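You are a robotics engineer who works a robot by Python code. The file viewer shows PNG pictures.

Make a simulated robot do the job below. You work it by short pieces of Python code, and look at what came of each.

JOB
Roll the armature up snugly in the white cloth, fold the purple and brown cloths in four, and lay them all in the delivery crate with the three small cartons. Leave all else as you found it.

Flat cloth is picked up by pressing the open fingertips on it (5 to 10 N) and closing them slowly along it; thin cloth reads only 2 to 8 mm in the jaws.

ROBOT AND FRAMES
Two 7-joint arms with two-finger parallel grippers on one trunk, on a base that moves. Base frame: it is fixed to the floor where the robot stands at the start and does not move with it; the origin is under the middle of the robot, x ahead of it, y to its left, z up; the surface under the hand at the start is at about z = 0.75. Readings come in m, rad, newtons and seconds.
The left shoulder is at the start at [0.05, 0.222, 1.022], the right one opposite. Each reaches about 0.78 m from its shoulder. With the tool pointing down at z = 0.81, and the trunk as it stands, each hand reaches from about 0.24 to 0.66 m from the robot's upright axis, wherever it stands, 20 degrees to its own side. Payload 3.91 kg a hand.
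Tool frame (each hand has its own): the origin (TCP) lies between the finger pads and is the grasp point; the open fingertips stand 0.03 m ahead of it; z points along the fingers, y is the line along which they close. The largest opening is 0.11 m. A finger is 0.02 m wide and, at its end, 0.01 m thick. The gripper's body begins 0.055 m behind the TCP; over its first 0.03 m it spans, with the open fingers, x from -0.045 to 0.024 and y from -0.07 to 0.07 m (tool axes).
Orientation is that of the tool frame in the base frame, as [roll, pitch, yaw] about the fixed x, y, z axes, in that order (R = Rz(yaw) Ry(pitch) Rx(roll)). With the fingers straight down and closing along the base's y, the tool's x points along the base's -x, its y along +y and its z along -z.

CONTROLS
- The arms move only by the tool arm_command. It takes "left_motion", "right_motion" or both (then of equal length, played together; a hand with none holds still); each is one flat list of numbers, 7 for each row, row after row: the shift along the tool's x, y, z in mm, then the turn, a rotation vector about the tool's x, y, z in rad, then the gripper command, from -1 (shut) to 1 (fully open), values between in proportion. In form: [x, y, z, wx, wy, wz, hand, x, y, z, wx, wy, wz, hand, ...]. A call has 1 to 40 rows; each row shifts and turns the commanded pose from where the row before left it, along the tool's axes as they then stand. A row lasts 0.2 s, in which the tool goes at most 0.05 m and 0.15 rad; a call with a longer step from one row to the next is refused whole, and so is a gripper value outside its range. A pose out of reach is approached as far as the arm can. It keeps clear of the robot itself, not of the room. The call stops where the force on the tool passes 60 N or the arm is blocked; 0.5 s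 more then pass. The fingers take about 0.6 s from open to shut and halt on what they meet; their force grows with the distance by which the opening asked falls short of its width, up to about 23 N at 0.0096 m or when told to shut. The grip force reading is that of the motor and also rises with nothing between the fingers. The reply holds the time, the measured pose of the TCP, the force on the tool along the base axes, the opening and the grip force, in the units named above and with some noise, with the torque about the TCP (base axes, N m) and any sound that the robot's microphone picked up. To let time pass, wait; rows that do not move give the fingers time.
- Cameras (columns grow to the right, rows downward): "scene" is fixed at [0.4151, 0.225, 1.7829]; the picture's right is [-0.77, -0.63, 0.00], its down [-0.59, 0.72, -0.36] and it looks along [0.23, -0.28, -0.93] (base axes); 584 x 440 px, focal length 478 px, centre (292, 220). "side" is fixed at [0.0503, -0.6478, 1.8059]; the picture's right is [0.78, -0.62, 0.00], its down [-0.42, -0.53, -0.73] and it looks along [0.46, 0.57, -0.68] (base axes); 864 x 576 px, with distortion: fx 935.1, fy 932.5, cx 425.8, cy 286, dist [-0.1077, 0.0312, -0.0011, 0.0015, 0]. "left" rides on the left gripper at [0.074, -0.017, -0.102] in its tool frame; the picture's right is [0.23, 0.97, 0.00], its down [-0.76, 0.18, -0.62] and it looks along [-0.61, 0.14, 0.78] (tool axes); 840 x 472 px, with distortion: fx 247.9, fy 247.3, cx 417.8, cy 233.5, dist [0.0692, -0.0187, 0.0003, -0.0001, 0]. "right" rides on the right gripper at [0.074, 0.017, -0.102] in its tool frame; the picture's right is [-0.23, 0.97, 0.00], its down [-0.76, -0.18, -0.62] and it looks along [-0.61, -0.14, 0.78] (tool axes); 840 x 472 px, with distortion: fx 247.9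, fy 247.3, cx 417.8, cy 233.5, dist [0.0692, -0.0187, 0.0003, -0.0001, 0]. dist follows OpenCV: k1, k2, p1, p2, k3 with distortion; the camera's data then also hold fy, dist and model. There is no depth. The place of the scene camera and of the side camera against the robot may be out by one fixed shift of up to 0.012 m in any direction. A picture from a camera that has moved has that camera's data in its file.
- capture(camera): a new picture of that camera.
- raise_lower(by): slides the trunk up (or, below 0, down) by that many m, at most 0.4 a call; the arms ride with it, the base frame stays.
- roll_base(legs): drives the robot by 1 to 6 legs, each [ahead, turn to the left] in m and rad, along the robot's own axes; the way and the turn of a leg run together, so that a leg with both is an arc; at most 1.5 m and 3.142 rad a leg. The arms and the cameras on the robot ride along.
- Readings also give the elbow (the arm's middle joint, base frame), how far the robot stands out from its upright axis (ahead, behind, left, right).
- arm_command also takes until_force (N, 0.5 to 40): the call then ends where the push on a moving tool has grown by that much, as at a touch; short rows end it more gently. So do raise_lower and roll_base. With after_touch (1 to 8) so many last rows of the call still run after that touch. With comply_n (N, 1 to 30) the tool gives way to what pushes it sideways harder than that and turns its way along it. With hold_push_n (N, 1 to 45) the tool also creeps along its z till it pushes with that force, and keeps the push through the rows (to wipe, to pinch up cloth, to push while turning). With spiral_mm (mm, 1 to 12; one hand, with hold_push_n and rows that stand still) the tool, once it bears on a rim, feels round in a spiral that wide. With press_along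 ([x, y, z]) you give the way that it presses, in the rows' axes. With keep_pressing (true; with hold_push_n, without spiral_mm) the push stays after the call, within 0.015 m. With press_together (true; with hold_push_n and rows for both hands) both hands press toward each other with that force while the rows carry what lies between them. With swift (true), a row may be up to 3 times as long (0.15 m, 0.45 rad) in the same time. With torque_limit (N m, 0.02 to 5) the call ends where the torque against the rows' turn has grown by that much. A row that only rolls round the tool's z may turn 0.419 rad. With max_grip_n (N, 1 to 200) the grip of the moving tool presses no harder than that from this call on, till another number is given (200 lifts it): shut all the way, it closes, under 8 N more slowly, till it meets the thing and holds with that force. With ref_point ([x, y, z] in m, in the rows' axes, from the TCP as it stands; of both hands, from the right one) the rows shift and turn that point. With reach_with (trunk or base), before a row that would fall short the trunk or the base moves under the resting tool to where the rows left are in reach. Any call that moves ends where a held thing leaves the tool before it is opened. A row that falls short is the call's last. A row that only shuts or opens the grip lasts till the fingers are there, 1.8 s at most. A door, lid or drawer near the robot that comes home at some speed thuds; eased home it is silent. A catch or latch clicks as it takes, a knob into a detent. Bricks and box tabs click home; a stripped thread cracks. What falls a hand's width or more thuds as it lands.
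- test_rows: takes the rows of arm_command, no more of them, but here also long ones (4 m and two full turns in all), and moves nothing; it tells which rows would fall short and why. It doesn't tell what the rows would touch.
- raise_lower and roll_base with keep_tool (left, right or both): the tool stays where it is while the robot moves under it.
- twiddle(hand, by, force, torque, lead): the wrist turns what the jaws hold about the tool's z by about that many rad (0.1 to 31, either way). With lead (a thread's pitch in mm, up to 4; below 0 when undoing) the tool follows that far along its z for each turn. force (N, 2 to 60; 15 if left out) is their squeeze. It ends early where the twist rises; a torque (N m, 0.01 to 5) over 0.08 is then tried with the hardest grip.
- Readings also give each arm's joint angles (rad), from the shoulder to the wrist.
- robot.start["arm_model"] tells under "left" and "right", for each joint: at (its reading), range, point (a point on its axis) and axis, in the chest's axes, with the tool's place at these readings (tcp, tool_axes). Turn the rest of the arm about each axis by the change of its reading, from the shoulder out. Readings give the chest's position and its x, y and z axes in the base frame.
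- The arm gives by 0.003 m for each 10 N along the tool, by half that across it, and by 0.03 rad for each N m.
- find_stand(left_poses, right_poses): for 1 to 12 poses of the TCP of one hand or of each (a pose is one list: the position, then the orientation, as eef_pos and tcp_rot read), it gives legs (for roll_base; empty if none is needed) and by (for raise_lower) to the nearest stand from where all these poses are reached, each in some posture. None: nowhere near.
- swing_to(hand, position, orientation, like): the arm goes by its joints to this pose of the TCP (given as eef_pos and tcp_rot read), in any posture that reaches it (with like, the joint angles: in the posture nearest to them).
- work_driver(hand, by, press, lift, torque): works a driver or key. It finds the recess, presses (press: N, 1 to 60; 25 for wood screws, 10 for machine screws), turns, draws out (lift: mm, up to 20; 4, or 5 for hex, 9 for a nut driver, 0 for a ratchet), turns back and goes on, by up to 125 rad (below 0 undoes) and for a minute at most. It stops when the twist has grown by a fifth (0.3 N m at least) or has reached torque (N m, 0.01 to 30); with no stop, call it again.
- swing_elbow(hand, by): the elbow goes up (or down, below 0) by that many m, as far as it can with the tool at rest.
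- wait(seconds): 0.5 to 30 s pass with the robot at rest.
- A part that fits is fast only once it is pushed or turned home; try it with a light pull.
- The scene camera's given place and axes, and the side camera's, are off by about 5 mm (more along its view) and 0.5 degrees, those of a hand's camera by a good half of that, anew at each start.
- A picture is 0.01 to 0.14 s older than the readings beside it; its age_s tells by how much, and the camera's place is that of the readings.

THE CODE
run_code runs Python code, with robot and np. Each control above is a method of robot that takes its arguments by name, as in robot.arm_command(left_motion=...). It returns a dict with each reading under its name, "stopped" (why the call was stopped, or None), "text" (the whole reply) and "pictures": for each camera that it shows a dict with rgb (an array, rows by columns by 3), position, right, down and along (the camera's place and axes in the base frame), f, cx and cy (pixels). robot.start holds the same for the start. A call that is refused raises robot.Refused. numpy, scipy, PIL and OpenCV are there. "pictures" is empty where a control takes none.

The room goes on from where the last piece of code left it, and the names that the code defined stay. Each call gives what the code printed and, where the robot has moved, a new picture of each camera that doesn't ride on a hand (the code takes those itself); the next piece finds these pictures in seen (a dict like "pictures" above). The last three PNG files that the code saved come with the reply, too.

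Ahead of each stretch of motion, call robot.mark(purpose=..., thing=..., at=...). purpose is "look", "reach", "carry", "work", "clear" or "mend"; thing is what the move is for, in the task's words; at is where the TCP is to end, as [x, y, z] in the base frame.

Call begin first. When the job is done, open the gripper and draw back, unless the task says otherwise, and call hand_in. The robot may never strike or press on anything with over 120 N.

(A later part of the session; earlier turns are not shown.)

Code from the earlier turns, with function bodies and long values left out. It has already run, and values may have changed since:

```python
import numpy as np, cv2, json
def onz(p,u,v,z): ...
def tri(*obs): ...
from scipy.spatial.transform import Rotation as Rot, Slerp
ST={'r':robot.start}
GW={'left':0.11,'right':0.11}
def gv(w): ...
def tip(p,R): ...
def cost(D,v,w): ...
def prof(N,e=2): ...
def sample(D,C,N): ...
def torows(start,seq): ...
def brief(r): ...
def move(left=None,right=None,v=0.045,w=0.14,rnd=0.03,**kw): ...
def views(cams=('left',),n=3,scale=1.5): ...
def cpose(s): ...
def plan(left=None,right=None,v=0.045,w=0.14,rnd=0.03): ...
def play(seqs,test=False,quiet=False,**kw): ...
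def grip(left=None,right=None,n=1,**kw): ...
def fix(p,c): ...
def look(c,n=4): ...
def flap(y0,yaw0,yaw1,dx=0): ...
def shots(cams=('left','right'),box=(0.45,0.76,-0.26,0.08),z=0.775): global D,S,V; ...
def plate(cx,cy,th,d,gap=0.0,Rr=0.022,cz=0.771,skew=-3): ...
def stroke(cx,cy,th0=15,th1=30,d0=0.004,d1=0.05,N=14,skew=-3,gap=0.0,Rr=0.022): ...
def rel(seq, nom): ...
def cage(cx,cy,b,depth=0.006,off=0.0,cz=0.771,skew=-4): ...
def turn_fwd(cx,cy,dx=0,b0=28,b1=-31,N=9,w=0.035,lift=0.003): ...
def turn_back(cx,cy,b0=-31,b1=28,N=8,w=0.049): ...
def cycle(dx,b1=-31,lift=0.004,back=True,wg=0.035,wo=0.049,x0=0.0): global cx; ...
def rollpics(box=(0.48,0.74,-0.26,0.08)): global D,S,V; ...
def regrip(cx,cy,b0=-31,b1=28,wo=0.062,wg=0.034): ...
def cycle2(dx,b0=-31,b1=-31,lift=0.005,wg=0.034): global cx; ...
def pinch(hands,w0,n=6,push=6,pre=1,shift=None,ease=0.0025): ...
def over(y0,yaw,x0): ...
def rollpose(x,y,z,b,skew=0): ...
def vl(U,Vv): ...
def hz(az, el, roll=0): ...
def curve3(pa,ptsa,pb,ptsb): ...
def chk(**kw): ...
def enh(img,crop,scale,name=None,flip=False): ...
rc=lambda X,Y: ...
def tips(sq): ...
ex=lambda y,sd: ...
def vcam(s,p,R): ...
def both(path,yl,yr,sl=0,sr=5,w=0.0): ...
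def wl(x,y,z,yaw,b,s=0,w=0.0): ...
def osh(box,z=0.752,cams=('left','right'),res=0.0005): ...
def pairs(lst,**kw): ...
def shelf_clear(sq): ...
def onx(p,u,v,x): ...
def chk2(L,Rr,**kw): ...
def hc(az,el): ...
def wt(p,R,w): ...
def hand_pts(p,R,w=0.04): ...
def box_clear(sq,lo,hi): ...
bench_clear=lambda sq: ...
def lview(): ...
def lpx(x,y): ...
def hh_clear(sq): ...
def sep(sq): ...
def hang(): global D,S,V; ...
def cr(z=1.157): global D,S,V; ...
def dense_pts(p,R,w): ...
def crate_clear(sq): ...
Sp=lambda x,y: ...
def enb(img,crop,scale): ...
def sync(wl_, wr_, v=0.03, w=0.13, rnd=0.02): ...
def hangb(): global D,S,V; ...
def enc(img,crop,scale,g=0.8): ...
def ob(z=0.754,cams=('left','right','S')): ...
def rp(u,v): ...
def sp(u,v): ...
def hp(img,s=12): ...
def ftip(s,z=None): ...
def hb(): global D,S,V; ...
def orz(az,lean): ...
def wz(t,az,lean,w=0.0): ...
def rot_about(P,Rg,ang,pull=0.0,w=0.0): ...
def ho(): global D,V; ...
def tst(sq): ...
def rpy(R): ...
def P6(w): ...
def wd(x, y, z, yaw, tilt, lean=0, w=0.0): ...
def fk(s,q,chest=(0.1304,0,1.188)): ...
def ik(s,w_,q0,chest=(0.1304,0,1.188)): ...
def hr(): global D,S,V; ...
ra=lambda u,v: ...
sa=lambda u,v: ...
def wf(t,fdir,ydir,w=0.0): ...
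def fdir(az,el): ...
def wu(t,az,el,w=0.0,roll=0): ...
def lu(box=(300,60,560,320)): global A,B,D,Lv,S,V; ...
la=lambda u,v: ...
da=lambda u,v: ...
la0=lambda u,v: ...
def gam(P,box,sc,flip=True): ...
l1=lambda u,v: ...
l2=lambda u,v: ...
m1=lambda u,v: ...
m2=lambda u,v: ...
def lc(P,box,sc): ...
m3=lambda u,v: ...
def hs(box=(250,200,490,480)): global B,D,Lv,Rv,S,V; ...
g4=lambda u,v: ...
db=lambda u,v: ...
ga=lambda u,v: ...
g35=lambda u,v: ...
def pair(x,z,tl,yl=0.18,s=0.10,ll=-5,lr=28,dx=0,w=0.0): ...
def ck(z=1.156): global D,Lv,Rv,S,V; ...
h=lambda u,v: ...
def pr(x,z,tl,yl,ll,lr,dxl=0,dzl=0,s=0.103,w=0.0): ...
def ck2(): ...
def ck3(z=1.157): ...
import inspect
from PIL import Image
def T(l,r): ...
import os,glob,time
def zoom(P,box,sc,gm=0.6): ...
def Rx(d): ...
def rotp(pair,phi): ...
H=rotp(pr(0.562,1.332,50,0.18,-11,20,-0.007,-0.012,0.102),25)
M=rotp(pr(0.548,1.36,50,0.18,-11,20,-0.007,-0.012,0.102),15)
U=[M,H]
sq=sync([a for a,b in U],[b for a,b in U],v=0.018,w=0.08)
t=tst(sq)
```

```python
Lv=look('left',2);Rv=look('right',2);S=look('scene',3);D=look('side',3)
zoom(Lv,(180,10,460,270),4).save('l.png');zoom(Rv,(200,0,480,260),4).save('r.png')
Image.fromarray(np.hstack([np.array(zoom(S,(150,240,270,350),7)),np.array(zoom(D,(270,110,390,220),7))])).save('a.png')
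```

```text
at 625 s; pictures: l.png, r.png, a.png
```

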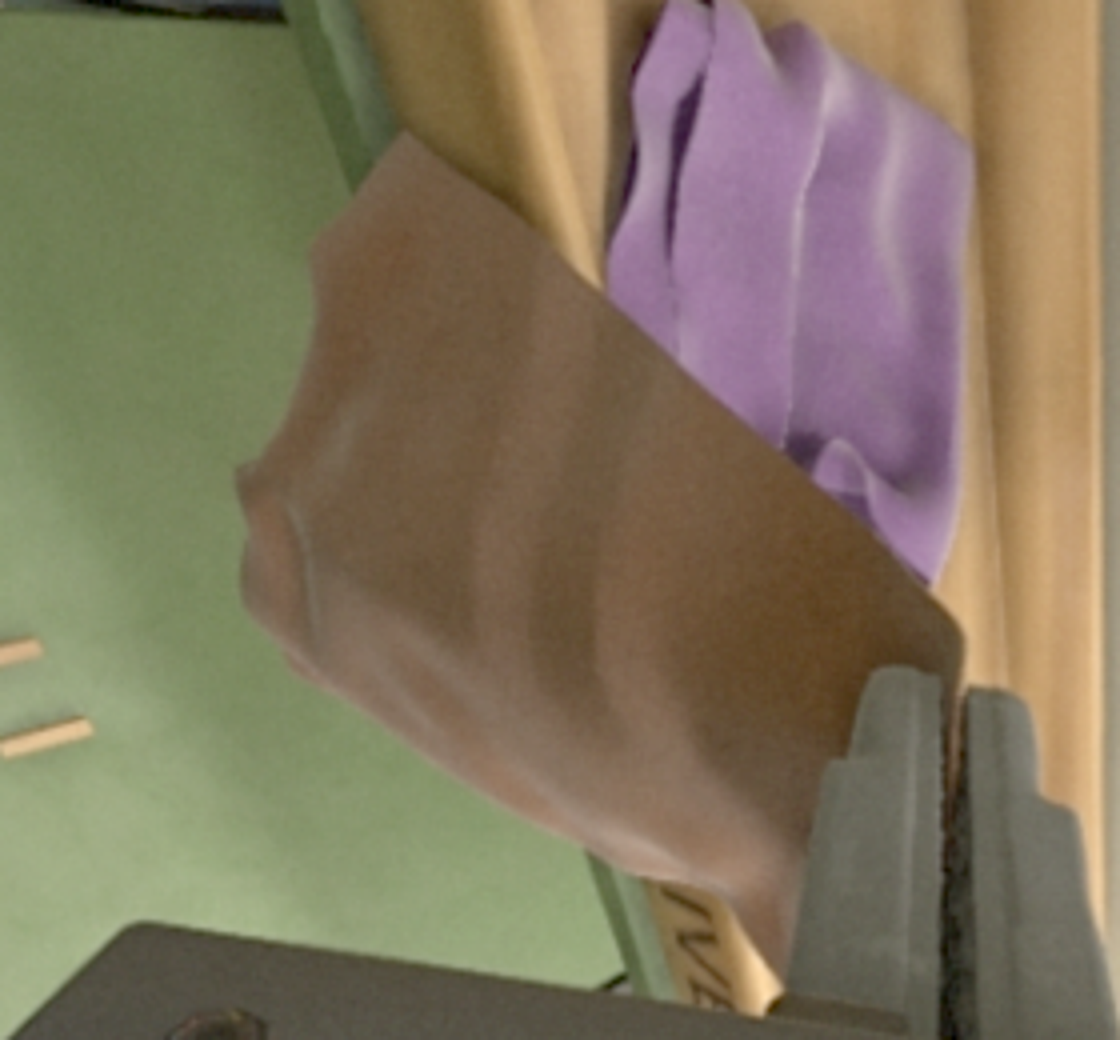

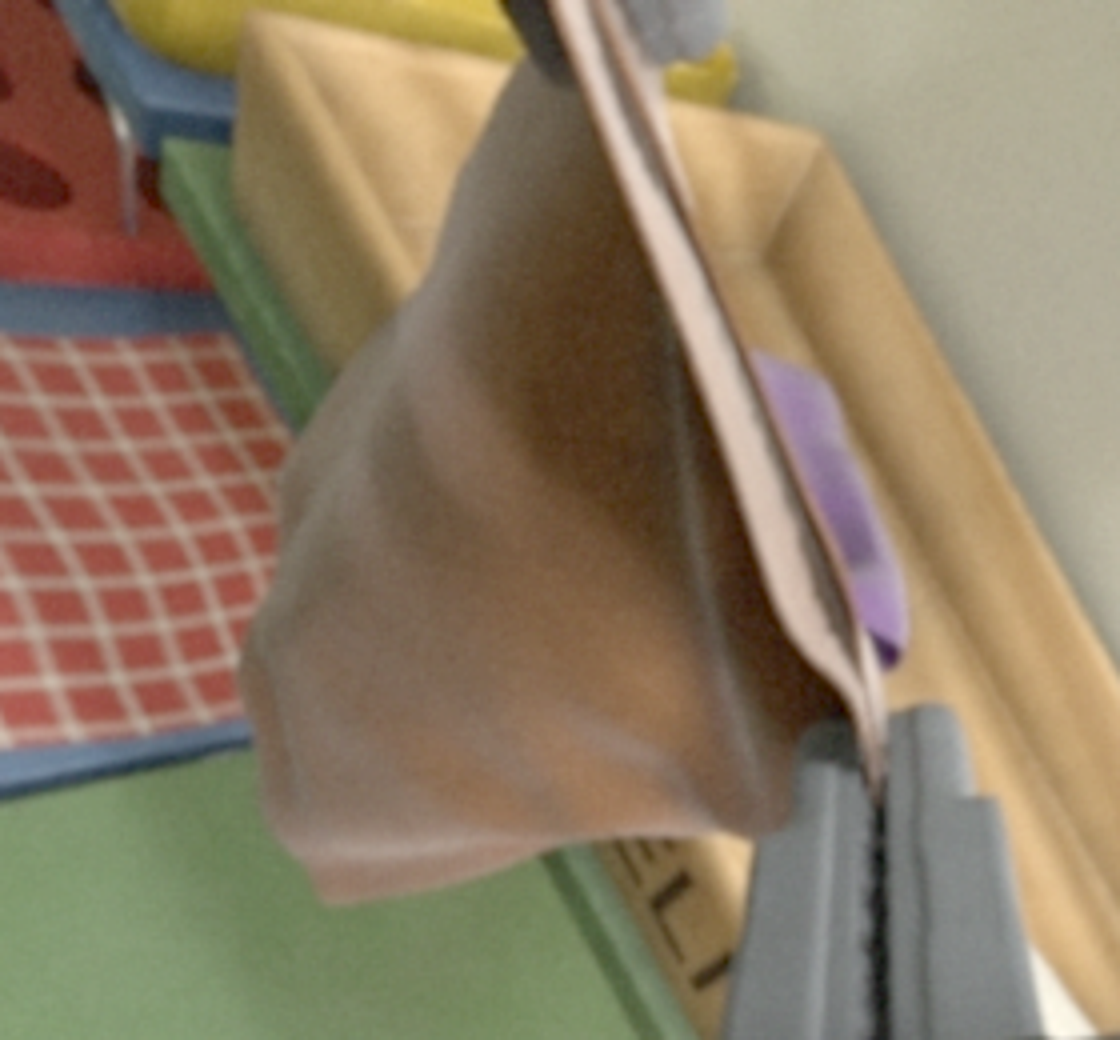

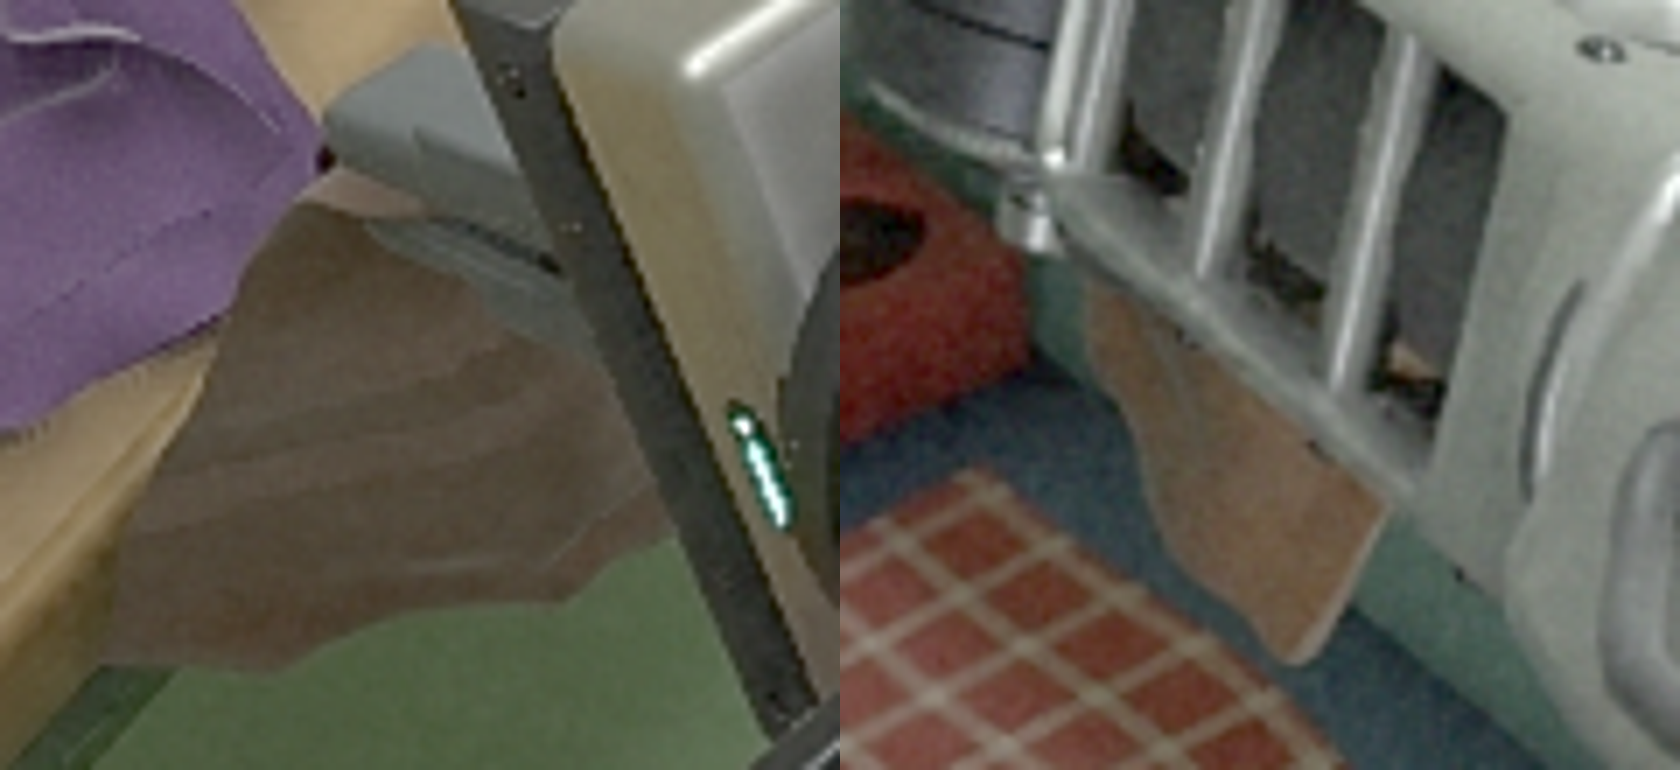

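```python
print('A',tri((Lv,281.25,42.5),(S,164.3,334.7)))
print('A2',tri((Lv,180+312/4,10+250/4),(S,150+280/7,240+675/7)))
print('A3',tri((Lv,180+236/4,10+468/4),(S,150+565/7,240+602/7)))
print('F',tri((Rv,200+325/4,903/4),(D,270+(1295-840)/7,110+665/7)))
def dirpose(tp,z,xh,w=0.0):
    z=np.array(z,float);z/=np.linalg.norm(z);x=np.array(xh,float);x-=z*(x@z);x/=np.linalg.norm(x)
    R_=np.c_[x,np.cross(z,x),z];return (tip(tp,R_),R_,w)
for z in ((0.85,0.5,-0.2),(0.9,0.4,-0.1),(0.8,0.6,-0.1)):
    PP=dirpose((0.584,0.255,1.168),z,(-0.4,0.8,0.4))
    q,e1,e2=ik('right',PP,ST['r']['right_joint angles'])
    print(z,q.round(2),round(e1,4),round(e2,4),hh_clear({'right':[PP]}),crate_clear({'right':[PP]})['front'],fk('right',q)[2][3].round(3))
```

```text
A (array([0.5878, 0.2691, 1.1402]), [0.0004, 0.0004])
A2 (array([0.5623, 0.2493, 1.1314]), [0.0003, 0.0003])
A3 (array([0.5422, 0.2037, 1.0734]), [0.0021, 0.0021])
F (array([0.541 , 0.1546, 1.0728]), [0.0009, 0.0009])
(0.85, 0.5, -0.2) [ 2.28 -0.35 -1.98  1.64 -2.49  1.05  0.99] 0.0 0.0 0.053 0.0 [ 0.393 -0.102  1.359]
(0.9, 0.4, -0.1) [ 2.03 -0.37 -1.86  1.59 -2.67  1.35  0.84] 0.0 0.0 0.073 0.0 [ 0.425 -0.096  1.303]
(0.8, 0.6, -0.1) [ 2.14 -0.27 -1.98  1.71 -2.78  1.08  1.02] 0.0 0.0 0.071 0.0 [ 0.422 -0.126  1.334]
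at 625 s; pictures: none, as the robot has not moved
```

```python
p0,R0r=cpose('right')
ZP=(0.82,0.55,-0.15);XP=(-0.4,0.8,0.3)
PRE=dirpose((0.515,0.205,1.175),ZP,XP,0.0)
W=[(p0,R0r,0.02),(p0-0.045*R0r[:,2],R0r,0.025),dirpose((0.495,0.11,1.245),(0.78,0.56,-0.28),(-0.35,0.78,0.45),0.01),PRE]
sq=plan(right=W[1:],v=0.035,w=0.12,rnd=0.03)
print(tst(sq),hh_clear(sq),crate_clear(sq)['front'])
print([round(w_[2],3) for w_ in sq['right']]); print([ (w_[0]+0.03*w_[1][:,2]).round(3).tolist() for w_ in sq['right']])
```

```text
9 rows: every row is in reach 0.033 0.054
[0.008, 0.024, 0.018, 0.012, 0.008, 0.005, 0.003, 0.001, 0.0]
[[0.552, 0.074, 1.294], [0.53, 0.066, 1.297], [0.513, 0.083, 1.276], [0.501, 0.103, 1.254], [0.499, 0.127, 1.233], [0.504, 0.153, 1.213], [0.51, 0.179, 1.194], [0.513, 0.196, 1.181], [0.515, 0.205, 1.175]]
at 625 s; pictures: scene, side
```

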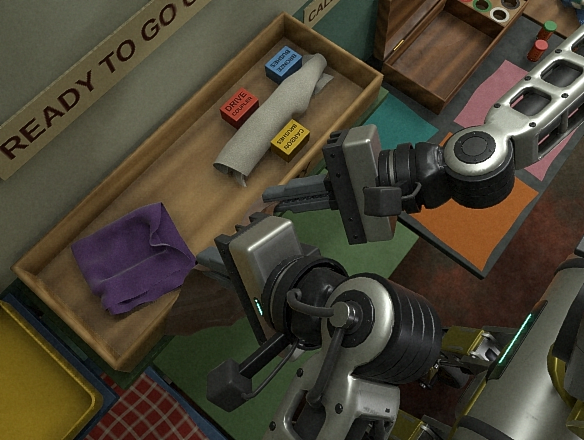

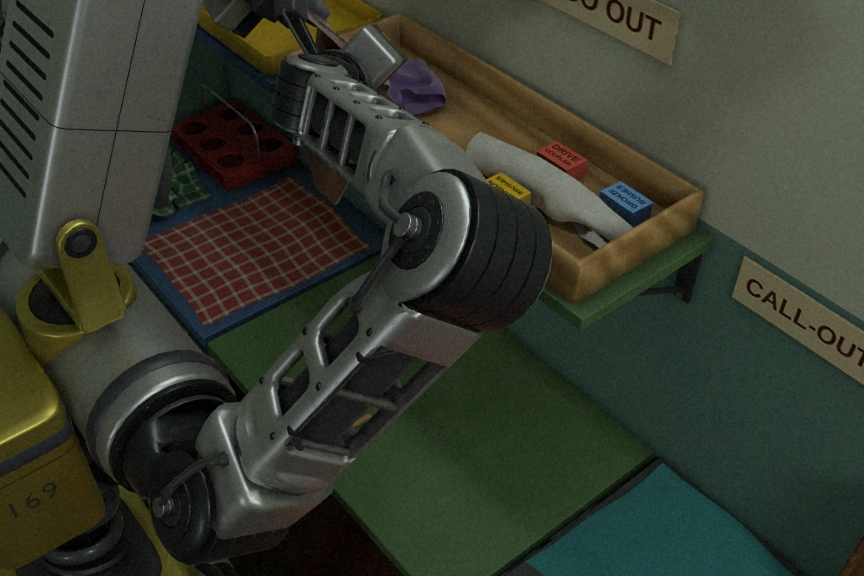

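```python
def hh2(sq):
    Ls=sq.get('left') or [cpose('left')+(GW['left'],)];Rs=sq.get('right') or [cpose('right')+(GW['right'],)]
    best=9
    for i in range(max(len(Ls),len(Rs))):
        Pa,ra=dense_pts(*Ls[min(i,len(Ls)-1)]);Pb,rb=dense_pts(*Rs[min(i,len(Rs)-1)])
        best=min(best,(np.linalg.norm(Pa[:,None]-Pb[None],axis=2)-ra[:,None]-rb[None]).min())
    return round(float(best),3)
print(hh2(sq))
HR=(p0.copy(),R0r.copy())
robot.mark(purpose='mend',thing='brown cloth',at=(p0-0.045*R0r[:,2]).round(3).tolist())
grip(right=0.022,quiet=True)
move(right=[(p0-0.045*R0r[:,2],R0r,0.022)],v=0.025)
time.sleep(1.0)
Lv=look('left',2);Rv=look('right',2);S=look('scene',3);D=look('side',3)
Image.fromarray(np.hstack([np.array(zoom(Lv,(100,0,580,330),2)),np.array(zoom(Rv,(100,0,580,330),2))])).save('l.png')
Image.fromarray(np.hstack([np.array(zoom(S,(120,140,340,340),4)),np.array(zoom(D,(260,20,480,220),4))])).save('a.png')
```

```text
0.035
left [0.5329 0.1753 1.3392] z [ 0.75  0.1  -0.66] x [0.14 0.94 0.3 ] w 0.0023 g 23.0 F [-0.7, 2.5, -2.3] el [0.329, 0.418, 1.357] q [2.416, 0.782, -1.48, 1.984, 1.566, -1.744, -0.7]
right [0.5074 0.0395 1.3174] z [ 0.72  0.57 -0.4 ] x [-0.26  0.76  0.6 ] w 0.0223 g 0.0 F [0.2, -2.9, -3.4] el [0.314, -0.35, 1.421] q [2.641, 0.506, -1.82, 2.124, -1.745, 0.757, 0.489]
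t 627.2 stopped None chest [0.1304, -0.0001, 1.1873] ["right joints allow a turn about the tool's z of: [2.618, -3.491]"]
at 629 s; pictures: scene, side, l.png, a.png
```

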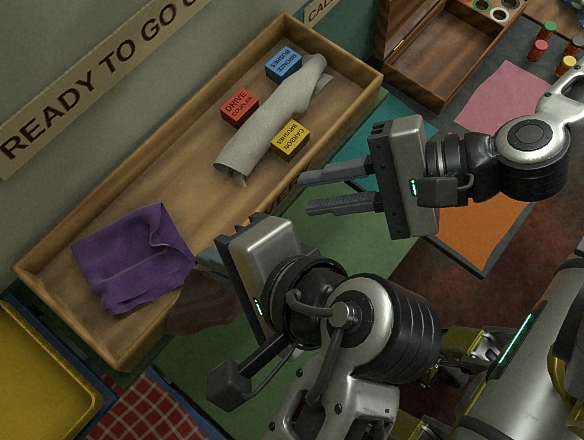

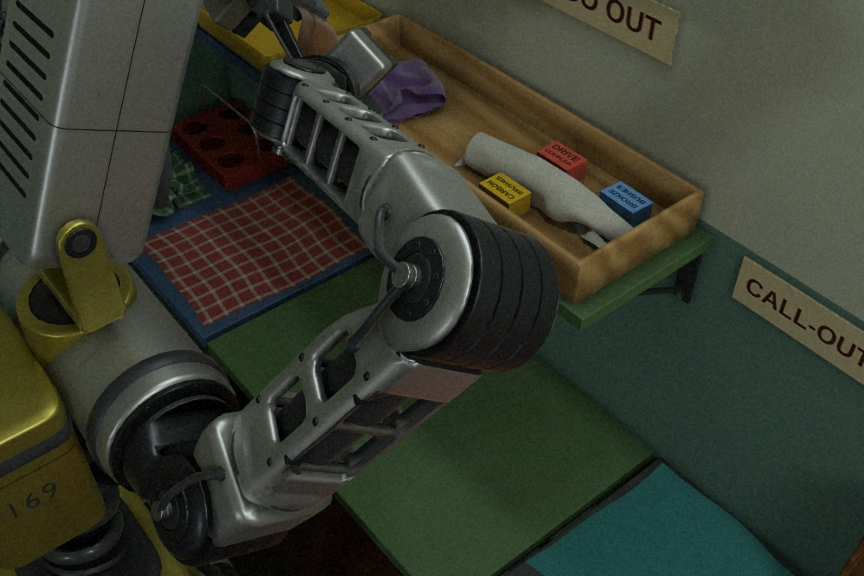

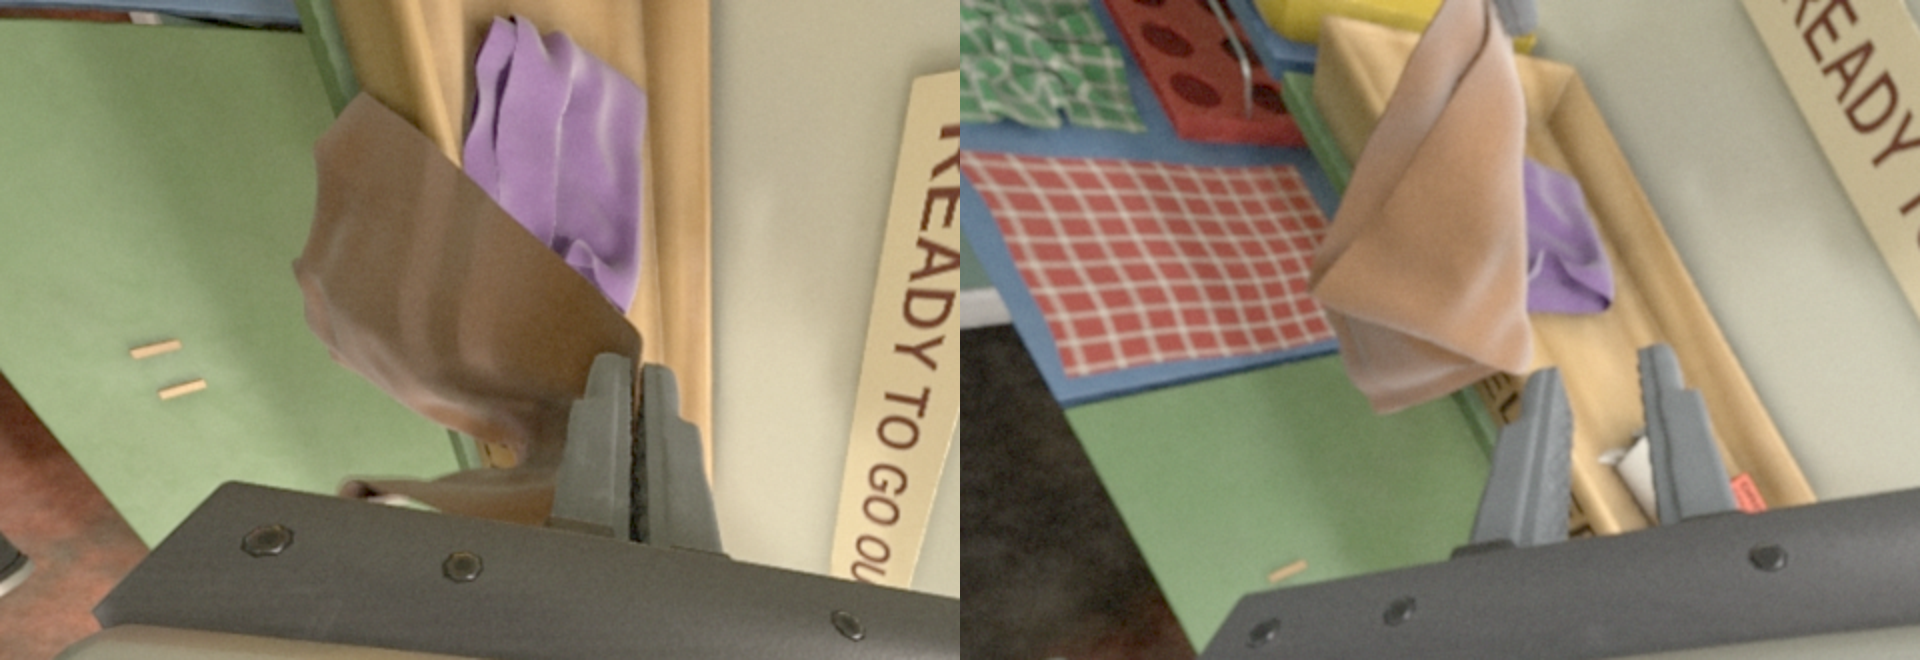

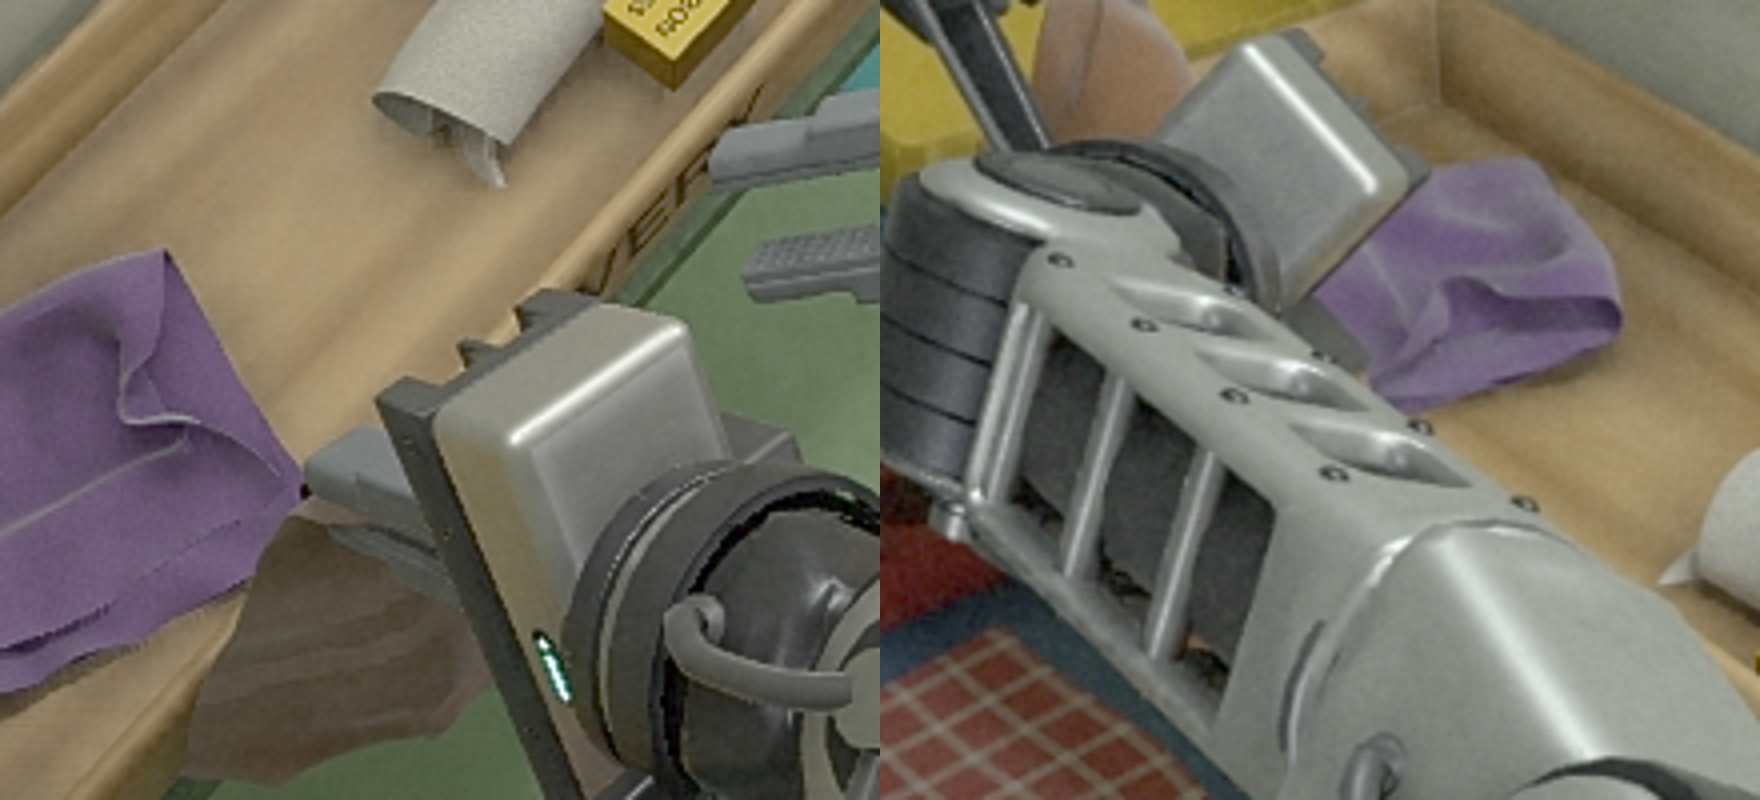

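```python
K=tri((Lv,270,244),(Rv,275,142.5));print('K',K)
print('elbow of crease',tri((Lv,100+527/2,447/2),(Rv,100+(1528-960)/2,372/2)))
zoom(Lv,(220,20,460,280),4).save('l.png');zoom(Rv,(240,0,440,230),5).save('r.png')
for z,xh in (((0.93,0.35,-0.05),(-0.3,0.9,0.0)),((0.9,0.42,0.1),(-0.3,0.9,0.0)),((0.85,0.45,0.25),(-0.3,0.9,0.0)),((0.85,0.45,0.2),(-0.2,0.5,0.8)),((0.85,0.5,0.1),(0,0,1))):
    PP=dirpose((0.584,0.245,1.16),z,xh)
    best=None
    for q0 in (ST['r']['right_joint angles'],[1.5,-0.2,-1.2,1.5,-2.5,1.0,0.5],[1.0,0,-0.8,1.5,0,0,-1.5]):
        q,e1,e2=ik('right',PP,q0);print(z,q.round(2),round(e1,4),round(e2,4),fk('right',q)[2][3].round(3))
    print('  ',hh2({'right':[PP]}),tst({'right':[PP]}))
```

```text
K (array([0.4915, 0.147 , 1.2359]), [0.0037, 0.0037])
elbow of crease (array([0.5871, 0.1035, 1.2016]), [0.0022, 0.0022])
(0.93, 0.35, -0.05) [ 1.91 -0.37 -1.84  1.6  -2.79  1.49  0.38] 0.0 0.0 [ 0.437 -0.096  1.272]
(0.93, 0.35, -0.05) [ 1.86 -0.36 -1.81  1.6  -2.83  1.5   0.34] 0.0 0.0 [ 0.442 -0.099  1.262]
(0.93, 0.35, -0.05) [ 1.79 -0.35 -1.77  1.6   0.25 -1.52 -2.87] 0.0 0.0 [ 0.448 -0.103  1.244]
   0.079 1 rows: every row is in reach
(0.9, 0.42, 0.1) [ 2.03 -0.37 -1.98  1.66 -2.83  1.41  0.57] 0.0027 0.0729 [ 0.427 -0.097  1.301]
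(0.9, 0.42, 0.1) [ 2.03 -0.37 -1.98  1.66 -2.83  1.41  0.57] 0.0027 0.0729 [ 0.427 -0.097  1.301]
(0.9, 0.42, 0.1) [ 1.66 -0.29 -1.79  1.63 -0.05 -1.5  -2.9 ] 0.0 0.0 [ 0.459 -0.118  1.207]
   0.092 1 rows: right hand would fall short: row 1 (row 1: joint 2, 5 at its end (1 is at the shoulder); short by 0.009 m and 0.035 rad; another posture of the arm reaches the last pose; with reach_with the robot looks for a place from which the rows are in reach)
(0.85, 0.45, 0.25) [ 2.08 -0.37 -2.03  1.69 -2.83  1.37  0.62] 0.0071 0.2164 [ 0.421 -0.097  1.313]
(0.85, 0.45, 0.25) [ 2.08 -0.37 -2.03  1.69 -2.83  1.37  0.62] 0.0071 0.2164 [ 0.421 -0.097  1.313]
(0.85, 0.45, 0.25) [ 1.47 -0.25 -1.77  1.61 -0.39 -1.44 -2.97] 0.0 0.0 [ 0.462 -0.131  1.155]
   0.107 1 rows: right hand would fall short: row 1 (row 1: the arm would meet the robot's body; short by 0.061 m and 0.227 rad; another posture of the arm reaches the last pose; with reach_with the robot looks for a place from which the rows are in reach)
(0.85, 0.45, 0.2) [ 2.08 -0.37 -2.02  1.69 -2.83  1.37  1.62] 0.0055 0.1685 [ 0.421 -0.097  1.313]
(0.85, 0.45, 0.2) [ 2.08 -0.37 -2.02  1.69 -2.83  1.37  1.62] 0.0055 0.1685 [ 0.421 -0.097  1.313]
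(0.85, 0.45, 0.2) [ 1.03 -0.23 -1.42  1.63 -0.65 -1.22 -2.41] 0.0 0.0 [ 0.426 -0.134  1.044]
   0.096 1 rows: right hand would fall short: row 1 (row 1: the arm would meet the robot's body; short by 0.039 m and 0.105 rad; another posture of the arm reaches the last pose; with reach_with the robot looks for a place from which the rows are in reach)
(0.85, 0.5, 0.1) [ 2.13 -0.37 -2.05  1.7  -2.83  1.32  2.28] 0.002 0.0703 [ 0.416 -0.098  1.323]
(0.85, 0.5, 0.1) [ 2.13 -0.37 -2.05  1.7  -2.83  1.32  2.28] 0.002 0.0703 [ 0.416 -0.098  1.323]
(0.85, 0.5, 0.1) [ 0.92 -0.25 -1.27  1.69 -0.55 -1.15 -2.03] 0.0 0.0 [ 0.409 -0.129  1.021]
   0.071 1 rows: right hand would fall short: row 1 (row 1: the arm would meet the robot's body; short by 0.02 m and 0.087 rad; another posture of the arm reaches the last pose; with reach_with the robot looks for a place from which the rows are in reach)
at 629 s; pictures: scene, side, l.png, r.png
```

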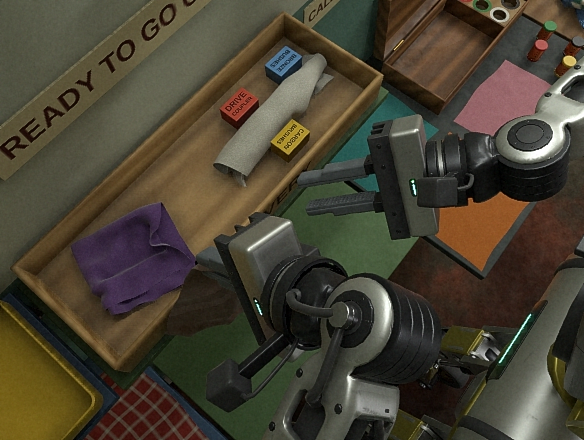

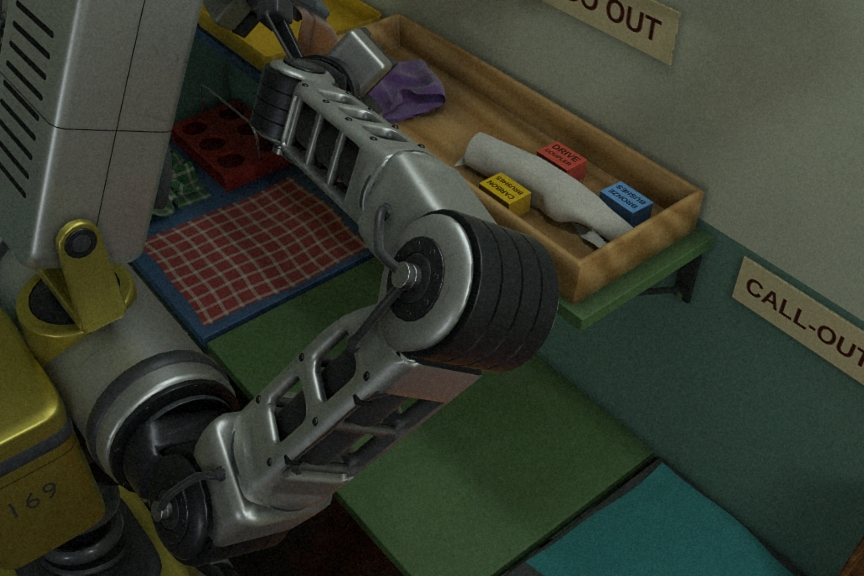

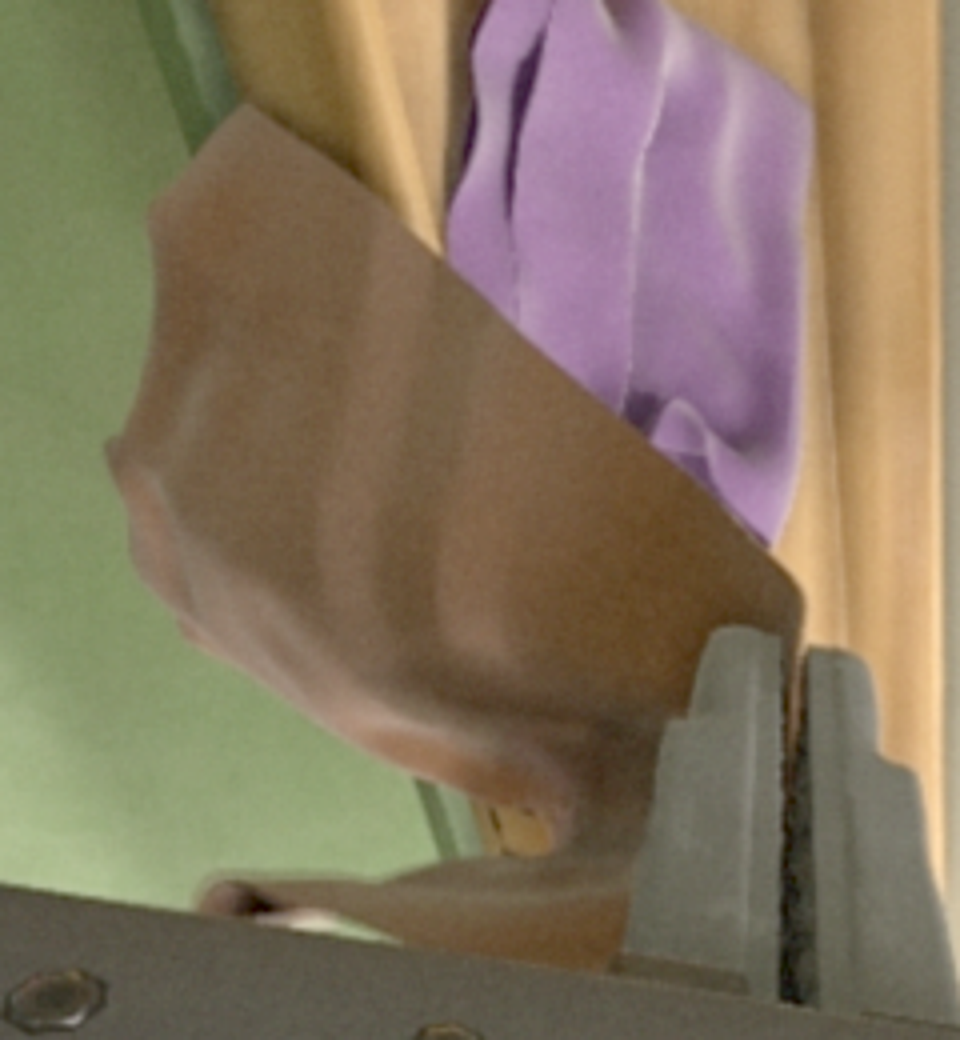

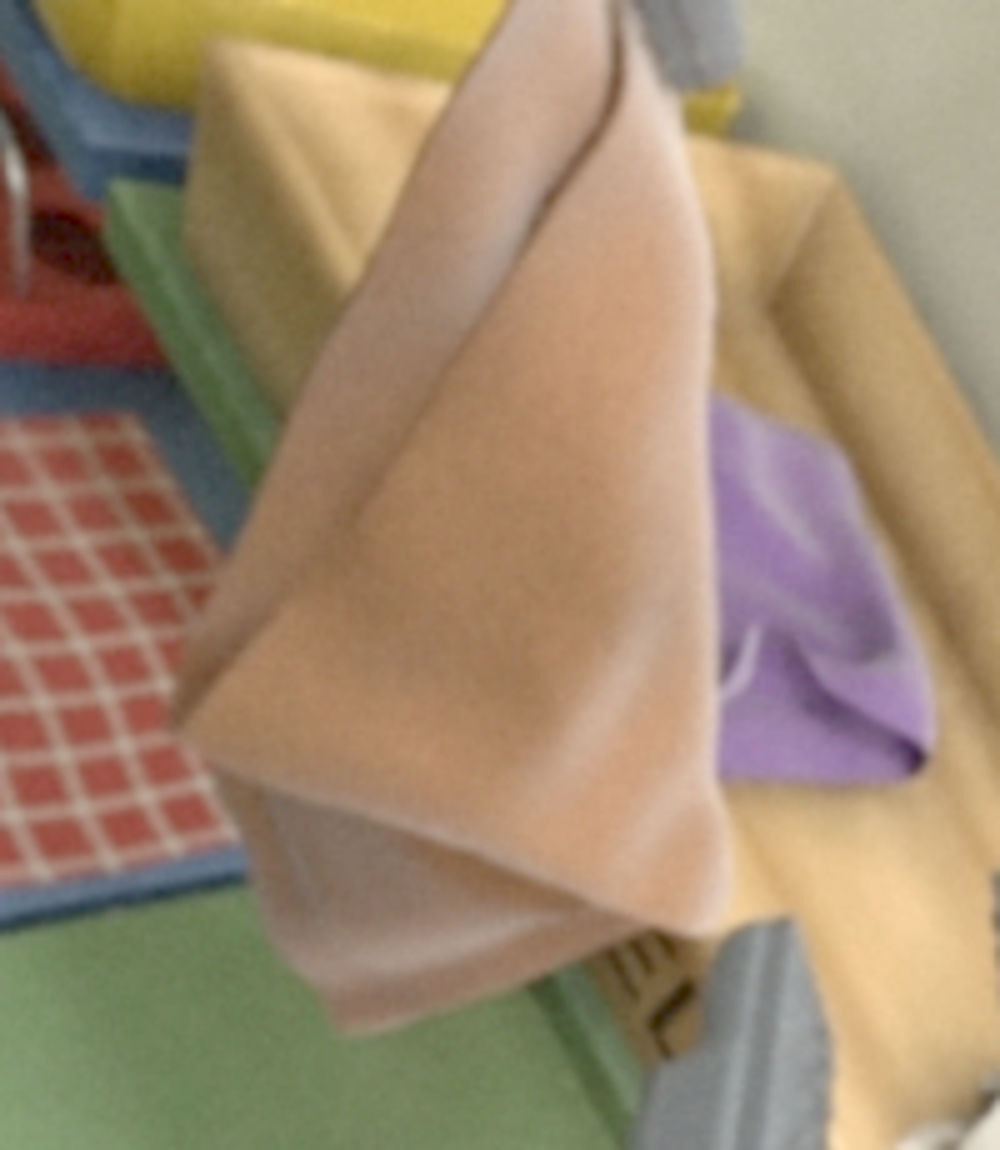

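```python
ZP=(0.86,0.49,-0.13);XP=(-0.4,0.85,0.15)
PRE=dirpose((0.52,0.21,1.17),ZP,XP,0.0)
W=[dirpose((0.515,0.075,1.215),(0.8,0.54,-0.27),(-0.35,0.8,0.35),0.006),dirpose((0.515,0.135,1.18),(0.83,0.52,-0.19),(-0.38,0.83,0.25),0.0),PRE]
sq=plan(right=W,v=0.035,w=0.12,rnd=0.04)
t=tst(sq);print(t,hh2(sq),crate_clear(sq)['front'])
def cl_pts(sq,s,pts):
    b=9
    for w_ in sq[s]:
        P_,r_=dense_pts(*w_)
        b=min(b,(np.linalg.norm(P_[:,None]-np.array(pts)[None],axis=2)-r_[:,None]).min())
    return round(float(b),3)
flap=[np.array([0.4915,0.147,1.236])*(1-u)+np.array(e)*u for u in np.linspace(0,1,8) for e in([0.587,0.1035,1.2],[0.54,0.175,1.33])]
print(cl_pts(sq,'right',flap))
if 'every row' in t and hh2(sq)>0.02:
    robot.mark(purpose='mend',thing='brown cloth',at=PRE[0].round(3).tolist())
    play(sq)
    Lv=look('left',2);Rv=look('right',3);S=look('scene',3);D=look('side',3)
    zoom(Lv,(220,20,460,280),4).save('l.png');zoom(Rv,(200,0,700,330),3).save('r.png')
```

```text
9 rows: every row is in reach 0.053 0.05
0.021
left [0.5328 0.1755 1.3393] z [ 0.75  0.1  -0.66] x [0.14 0.94 0.3 ] w 0.0023 g 23.6 F [-1.2, 3.4, -2.9] el [0.329, 0.418, 1.357] q [2.416, 0.782, -1.48, 1.986, 1.566, -1.744, -0.7]
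right [0.4945 0.1956 1.1736] z [ 0.86  0.49 -0.13] x [-0.47  0.87  0.16] w 0.0 g 18.3 F [-0.5, -2.8, -2.5] el [0.369, -0.11, 1.389] q [2.417, -0.325, -1.939, 1.967, -2.51, 1.29, 0.935]
t 630.9 stopped None chest [0.1304, 0.0001, 1.1874] ["right joints allow a turn about the tool's z of: [2.618, -0.175]"]
at 631 s; pictures: scene, side, l.png, r.png
```

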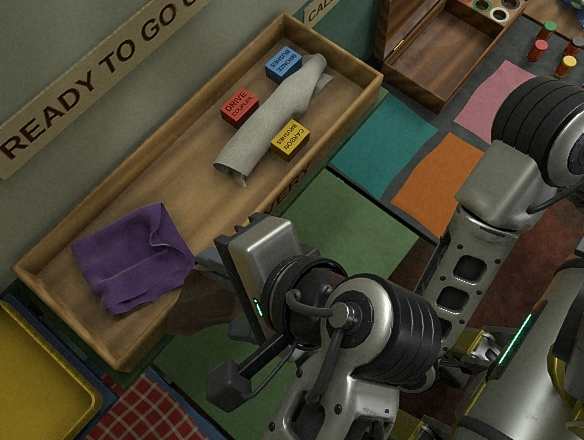

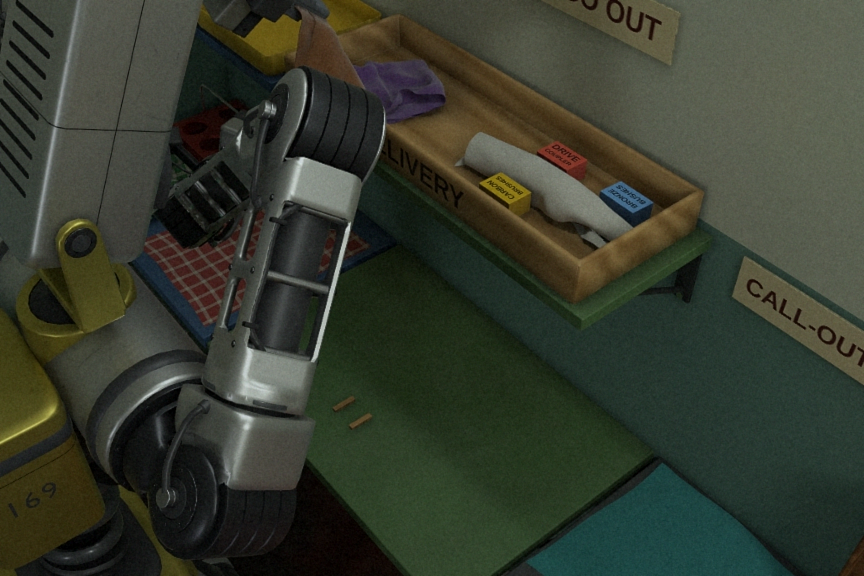

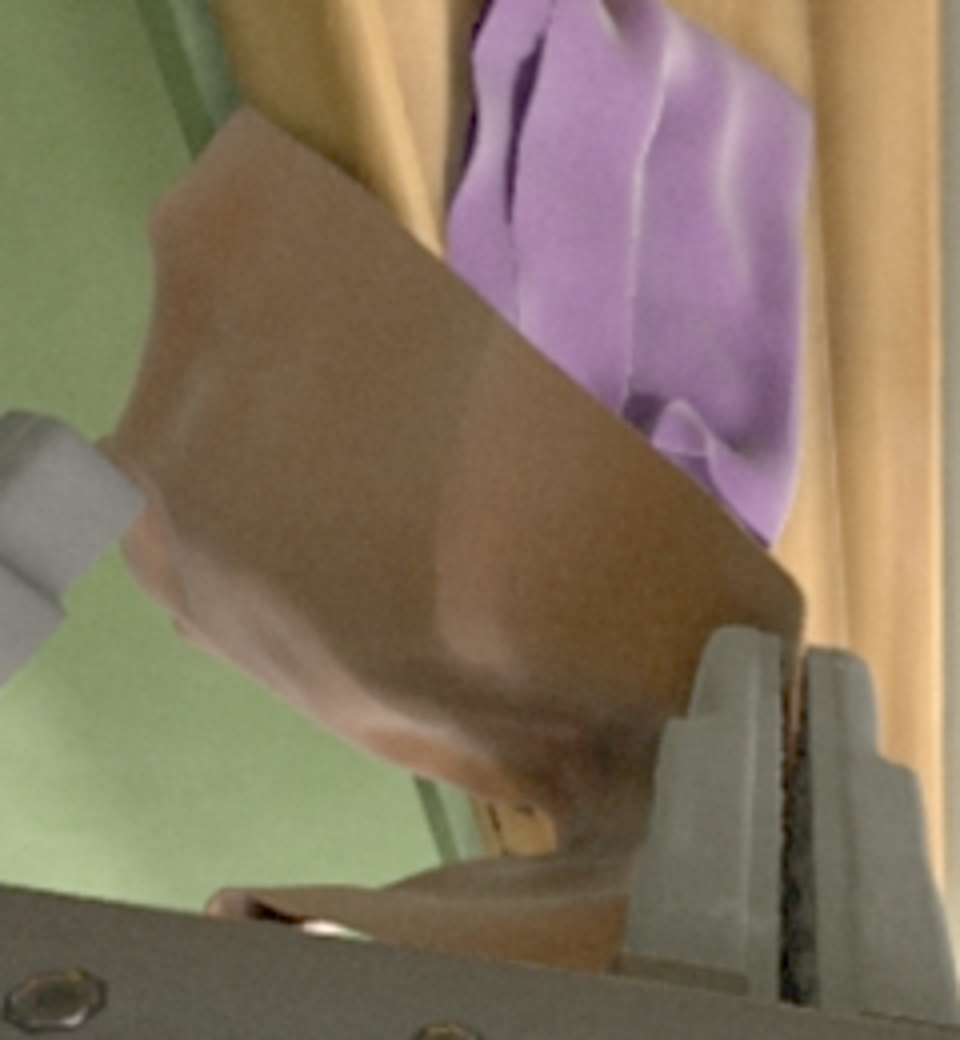

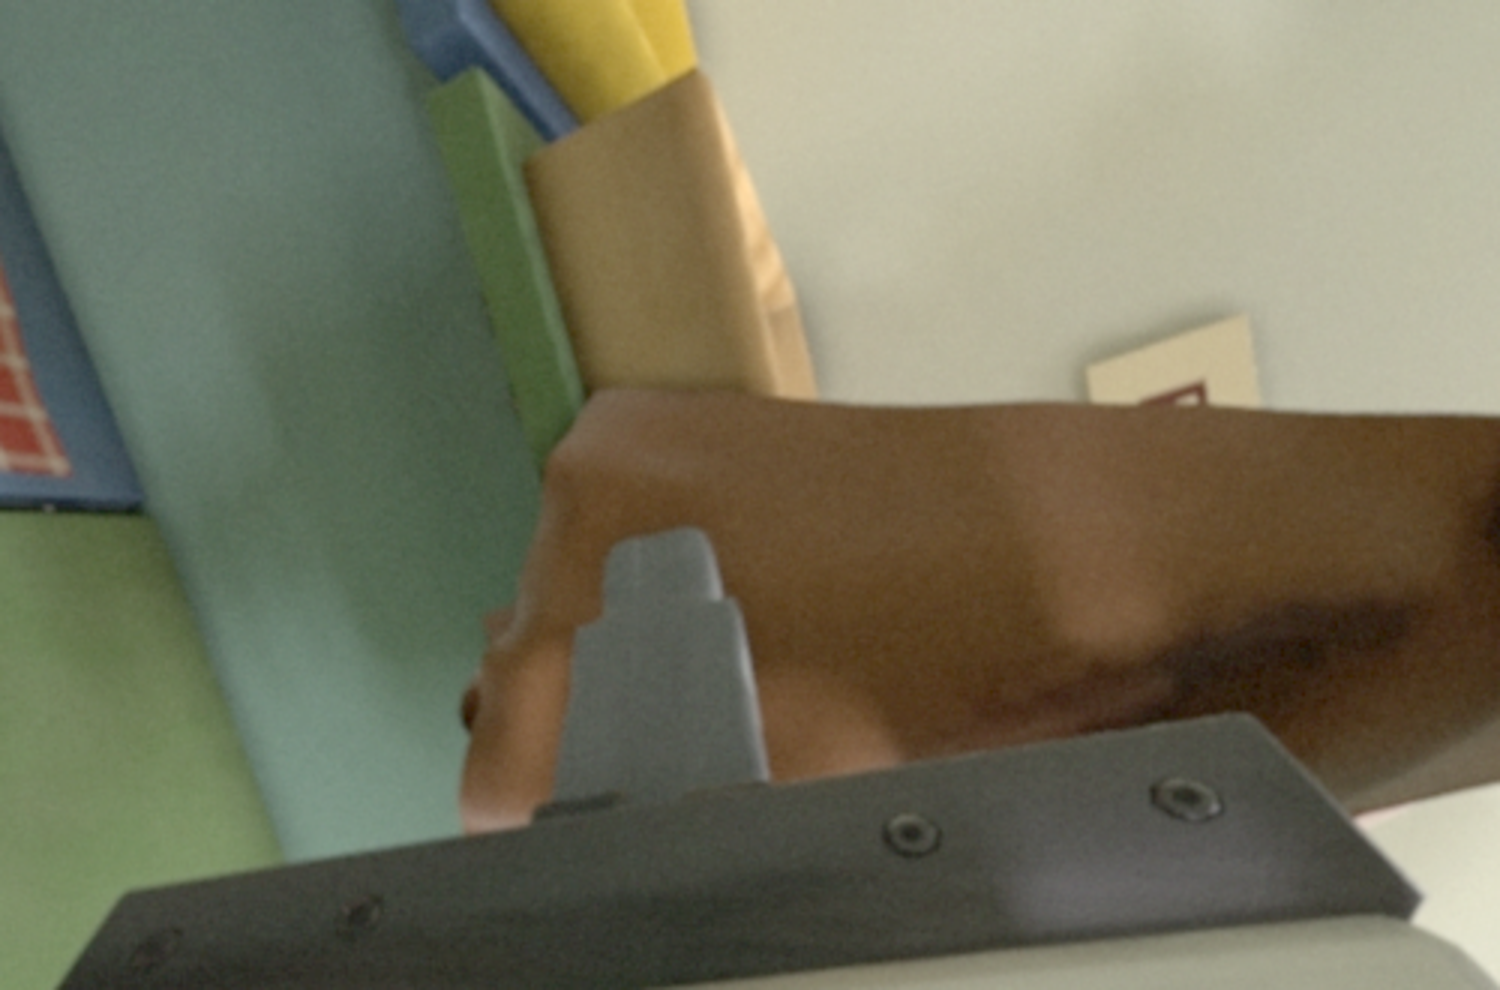

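```python
print('A',tri((Lv,281.75,45.75),(Rv,399,130.7)))
print('A2',tri((Lv,220+153/4,20+215/4),(Rv,200+548/3,460/3)))
print('B',tri((Lv,245,130.75),(Rv,362.7,204)))
def onx(P,u,v,x):
    a=onz(P,u,v,P['position'][2]-0.01);b=onz(P,u,v,P['position'][2]+0.01);c=np.array(P['position'])
    d=(a-c) if (a-c)@np.array(P['along'])>0 else (b-c)
    return c+d*(x-c[0])/d[0]
for u,v in ((597,392),(680,392),(770,399),(850,406),(1000,403)):
    print([onx(Rv,200+u/3,v/3,x).round(4) for x in(0.58,0.59)])
print('rim corner',onx(Rv,200+700/3,68/3,0.588).round(4),'foot',onx(Rv,200+525/3,160/3,0.588).round(4))
zoom(Rv,(330,100,500,280),6,0.5).save('r.png')
```

```text
A (array([0.5832, 0.2669, 1.149 ]), [0.0001, 0.0001])
A2 (array([0.5595, 0.2492, 1.1389]), [0.0003, 0.0003])
B (array([0.5332, 0.2115, 1.1249]), [0.0046, 0.0046])
[array([0.58  , 0.2661, 1.1501]), array([0.59  , 0.2689, 1.1469])]
[array([0.58  , 0.2583, 1.1722]), array([0.59  , 0.2607, 1.1701])]
[array([0.58  , 0.2487, 1.1943]), array([0.59  , 0.2506, 1.1933])]
[array([0.58  , 0.2404, 1.2126]), array([0.59  , 0.2419, 1.2125])]
[array([0.58  , 0.2294, 1.2447]), array([0.59  , 0.2304, 1.2462])]
rim corner [0.588  0.3286 1.1956] foot [0.588  0.3295 1.1457]
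at 631 s; pictures: r.png
```

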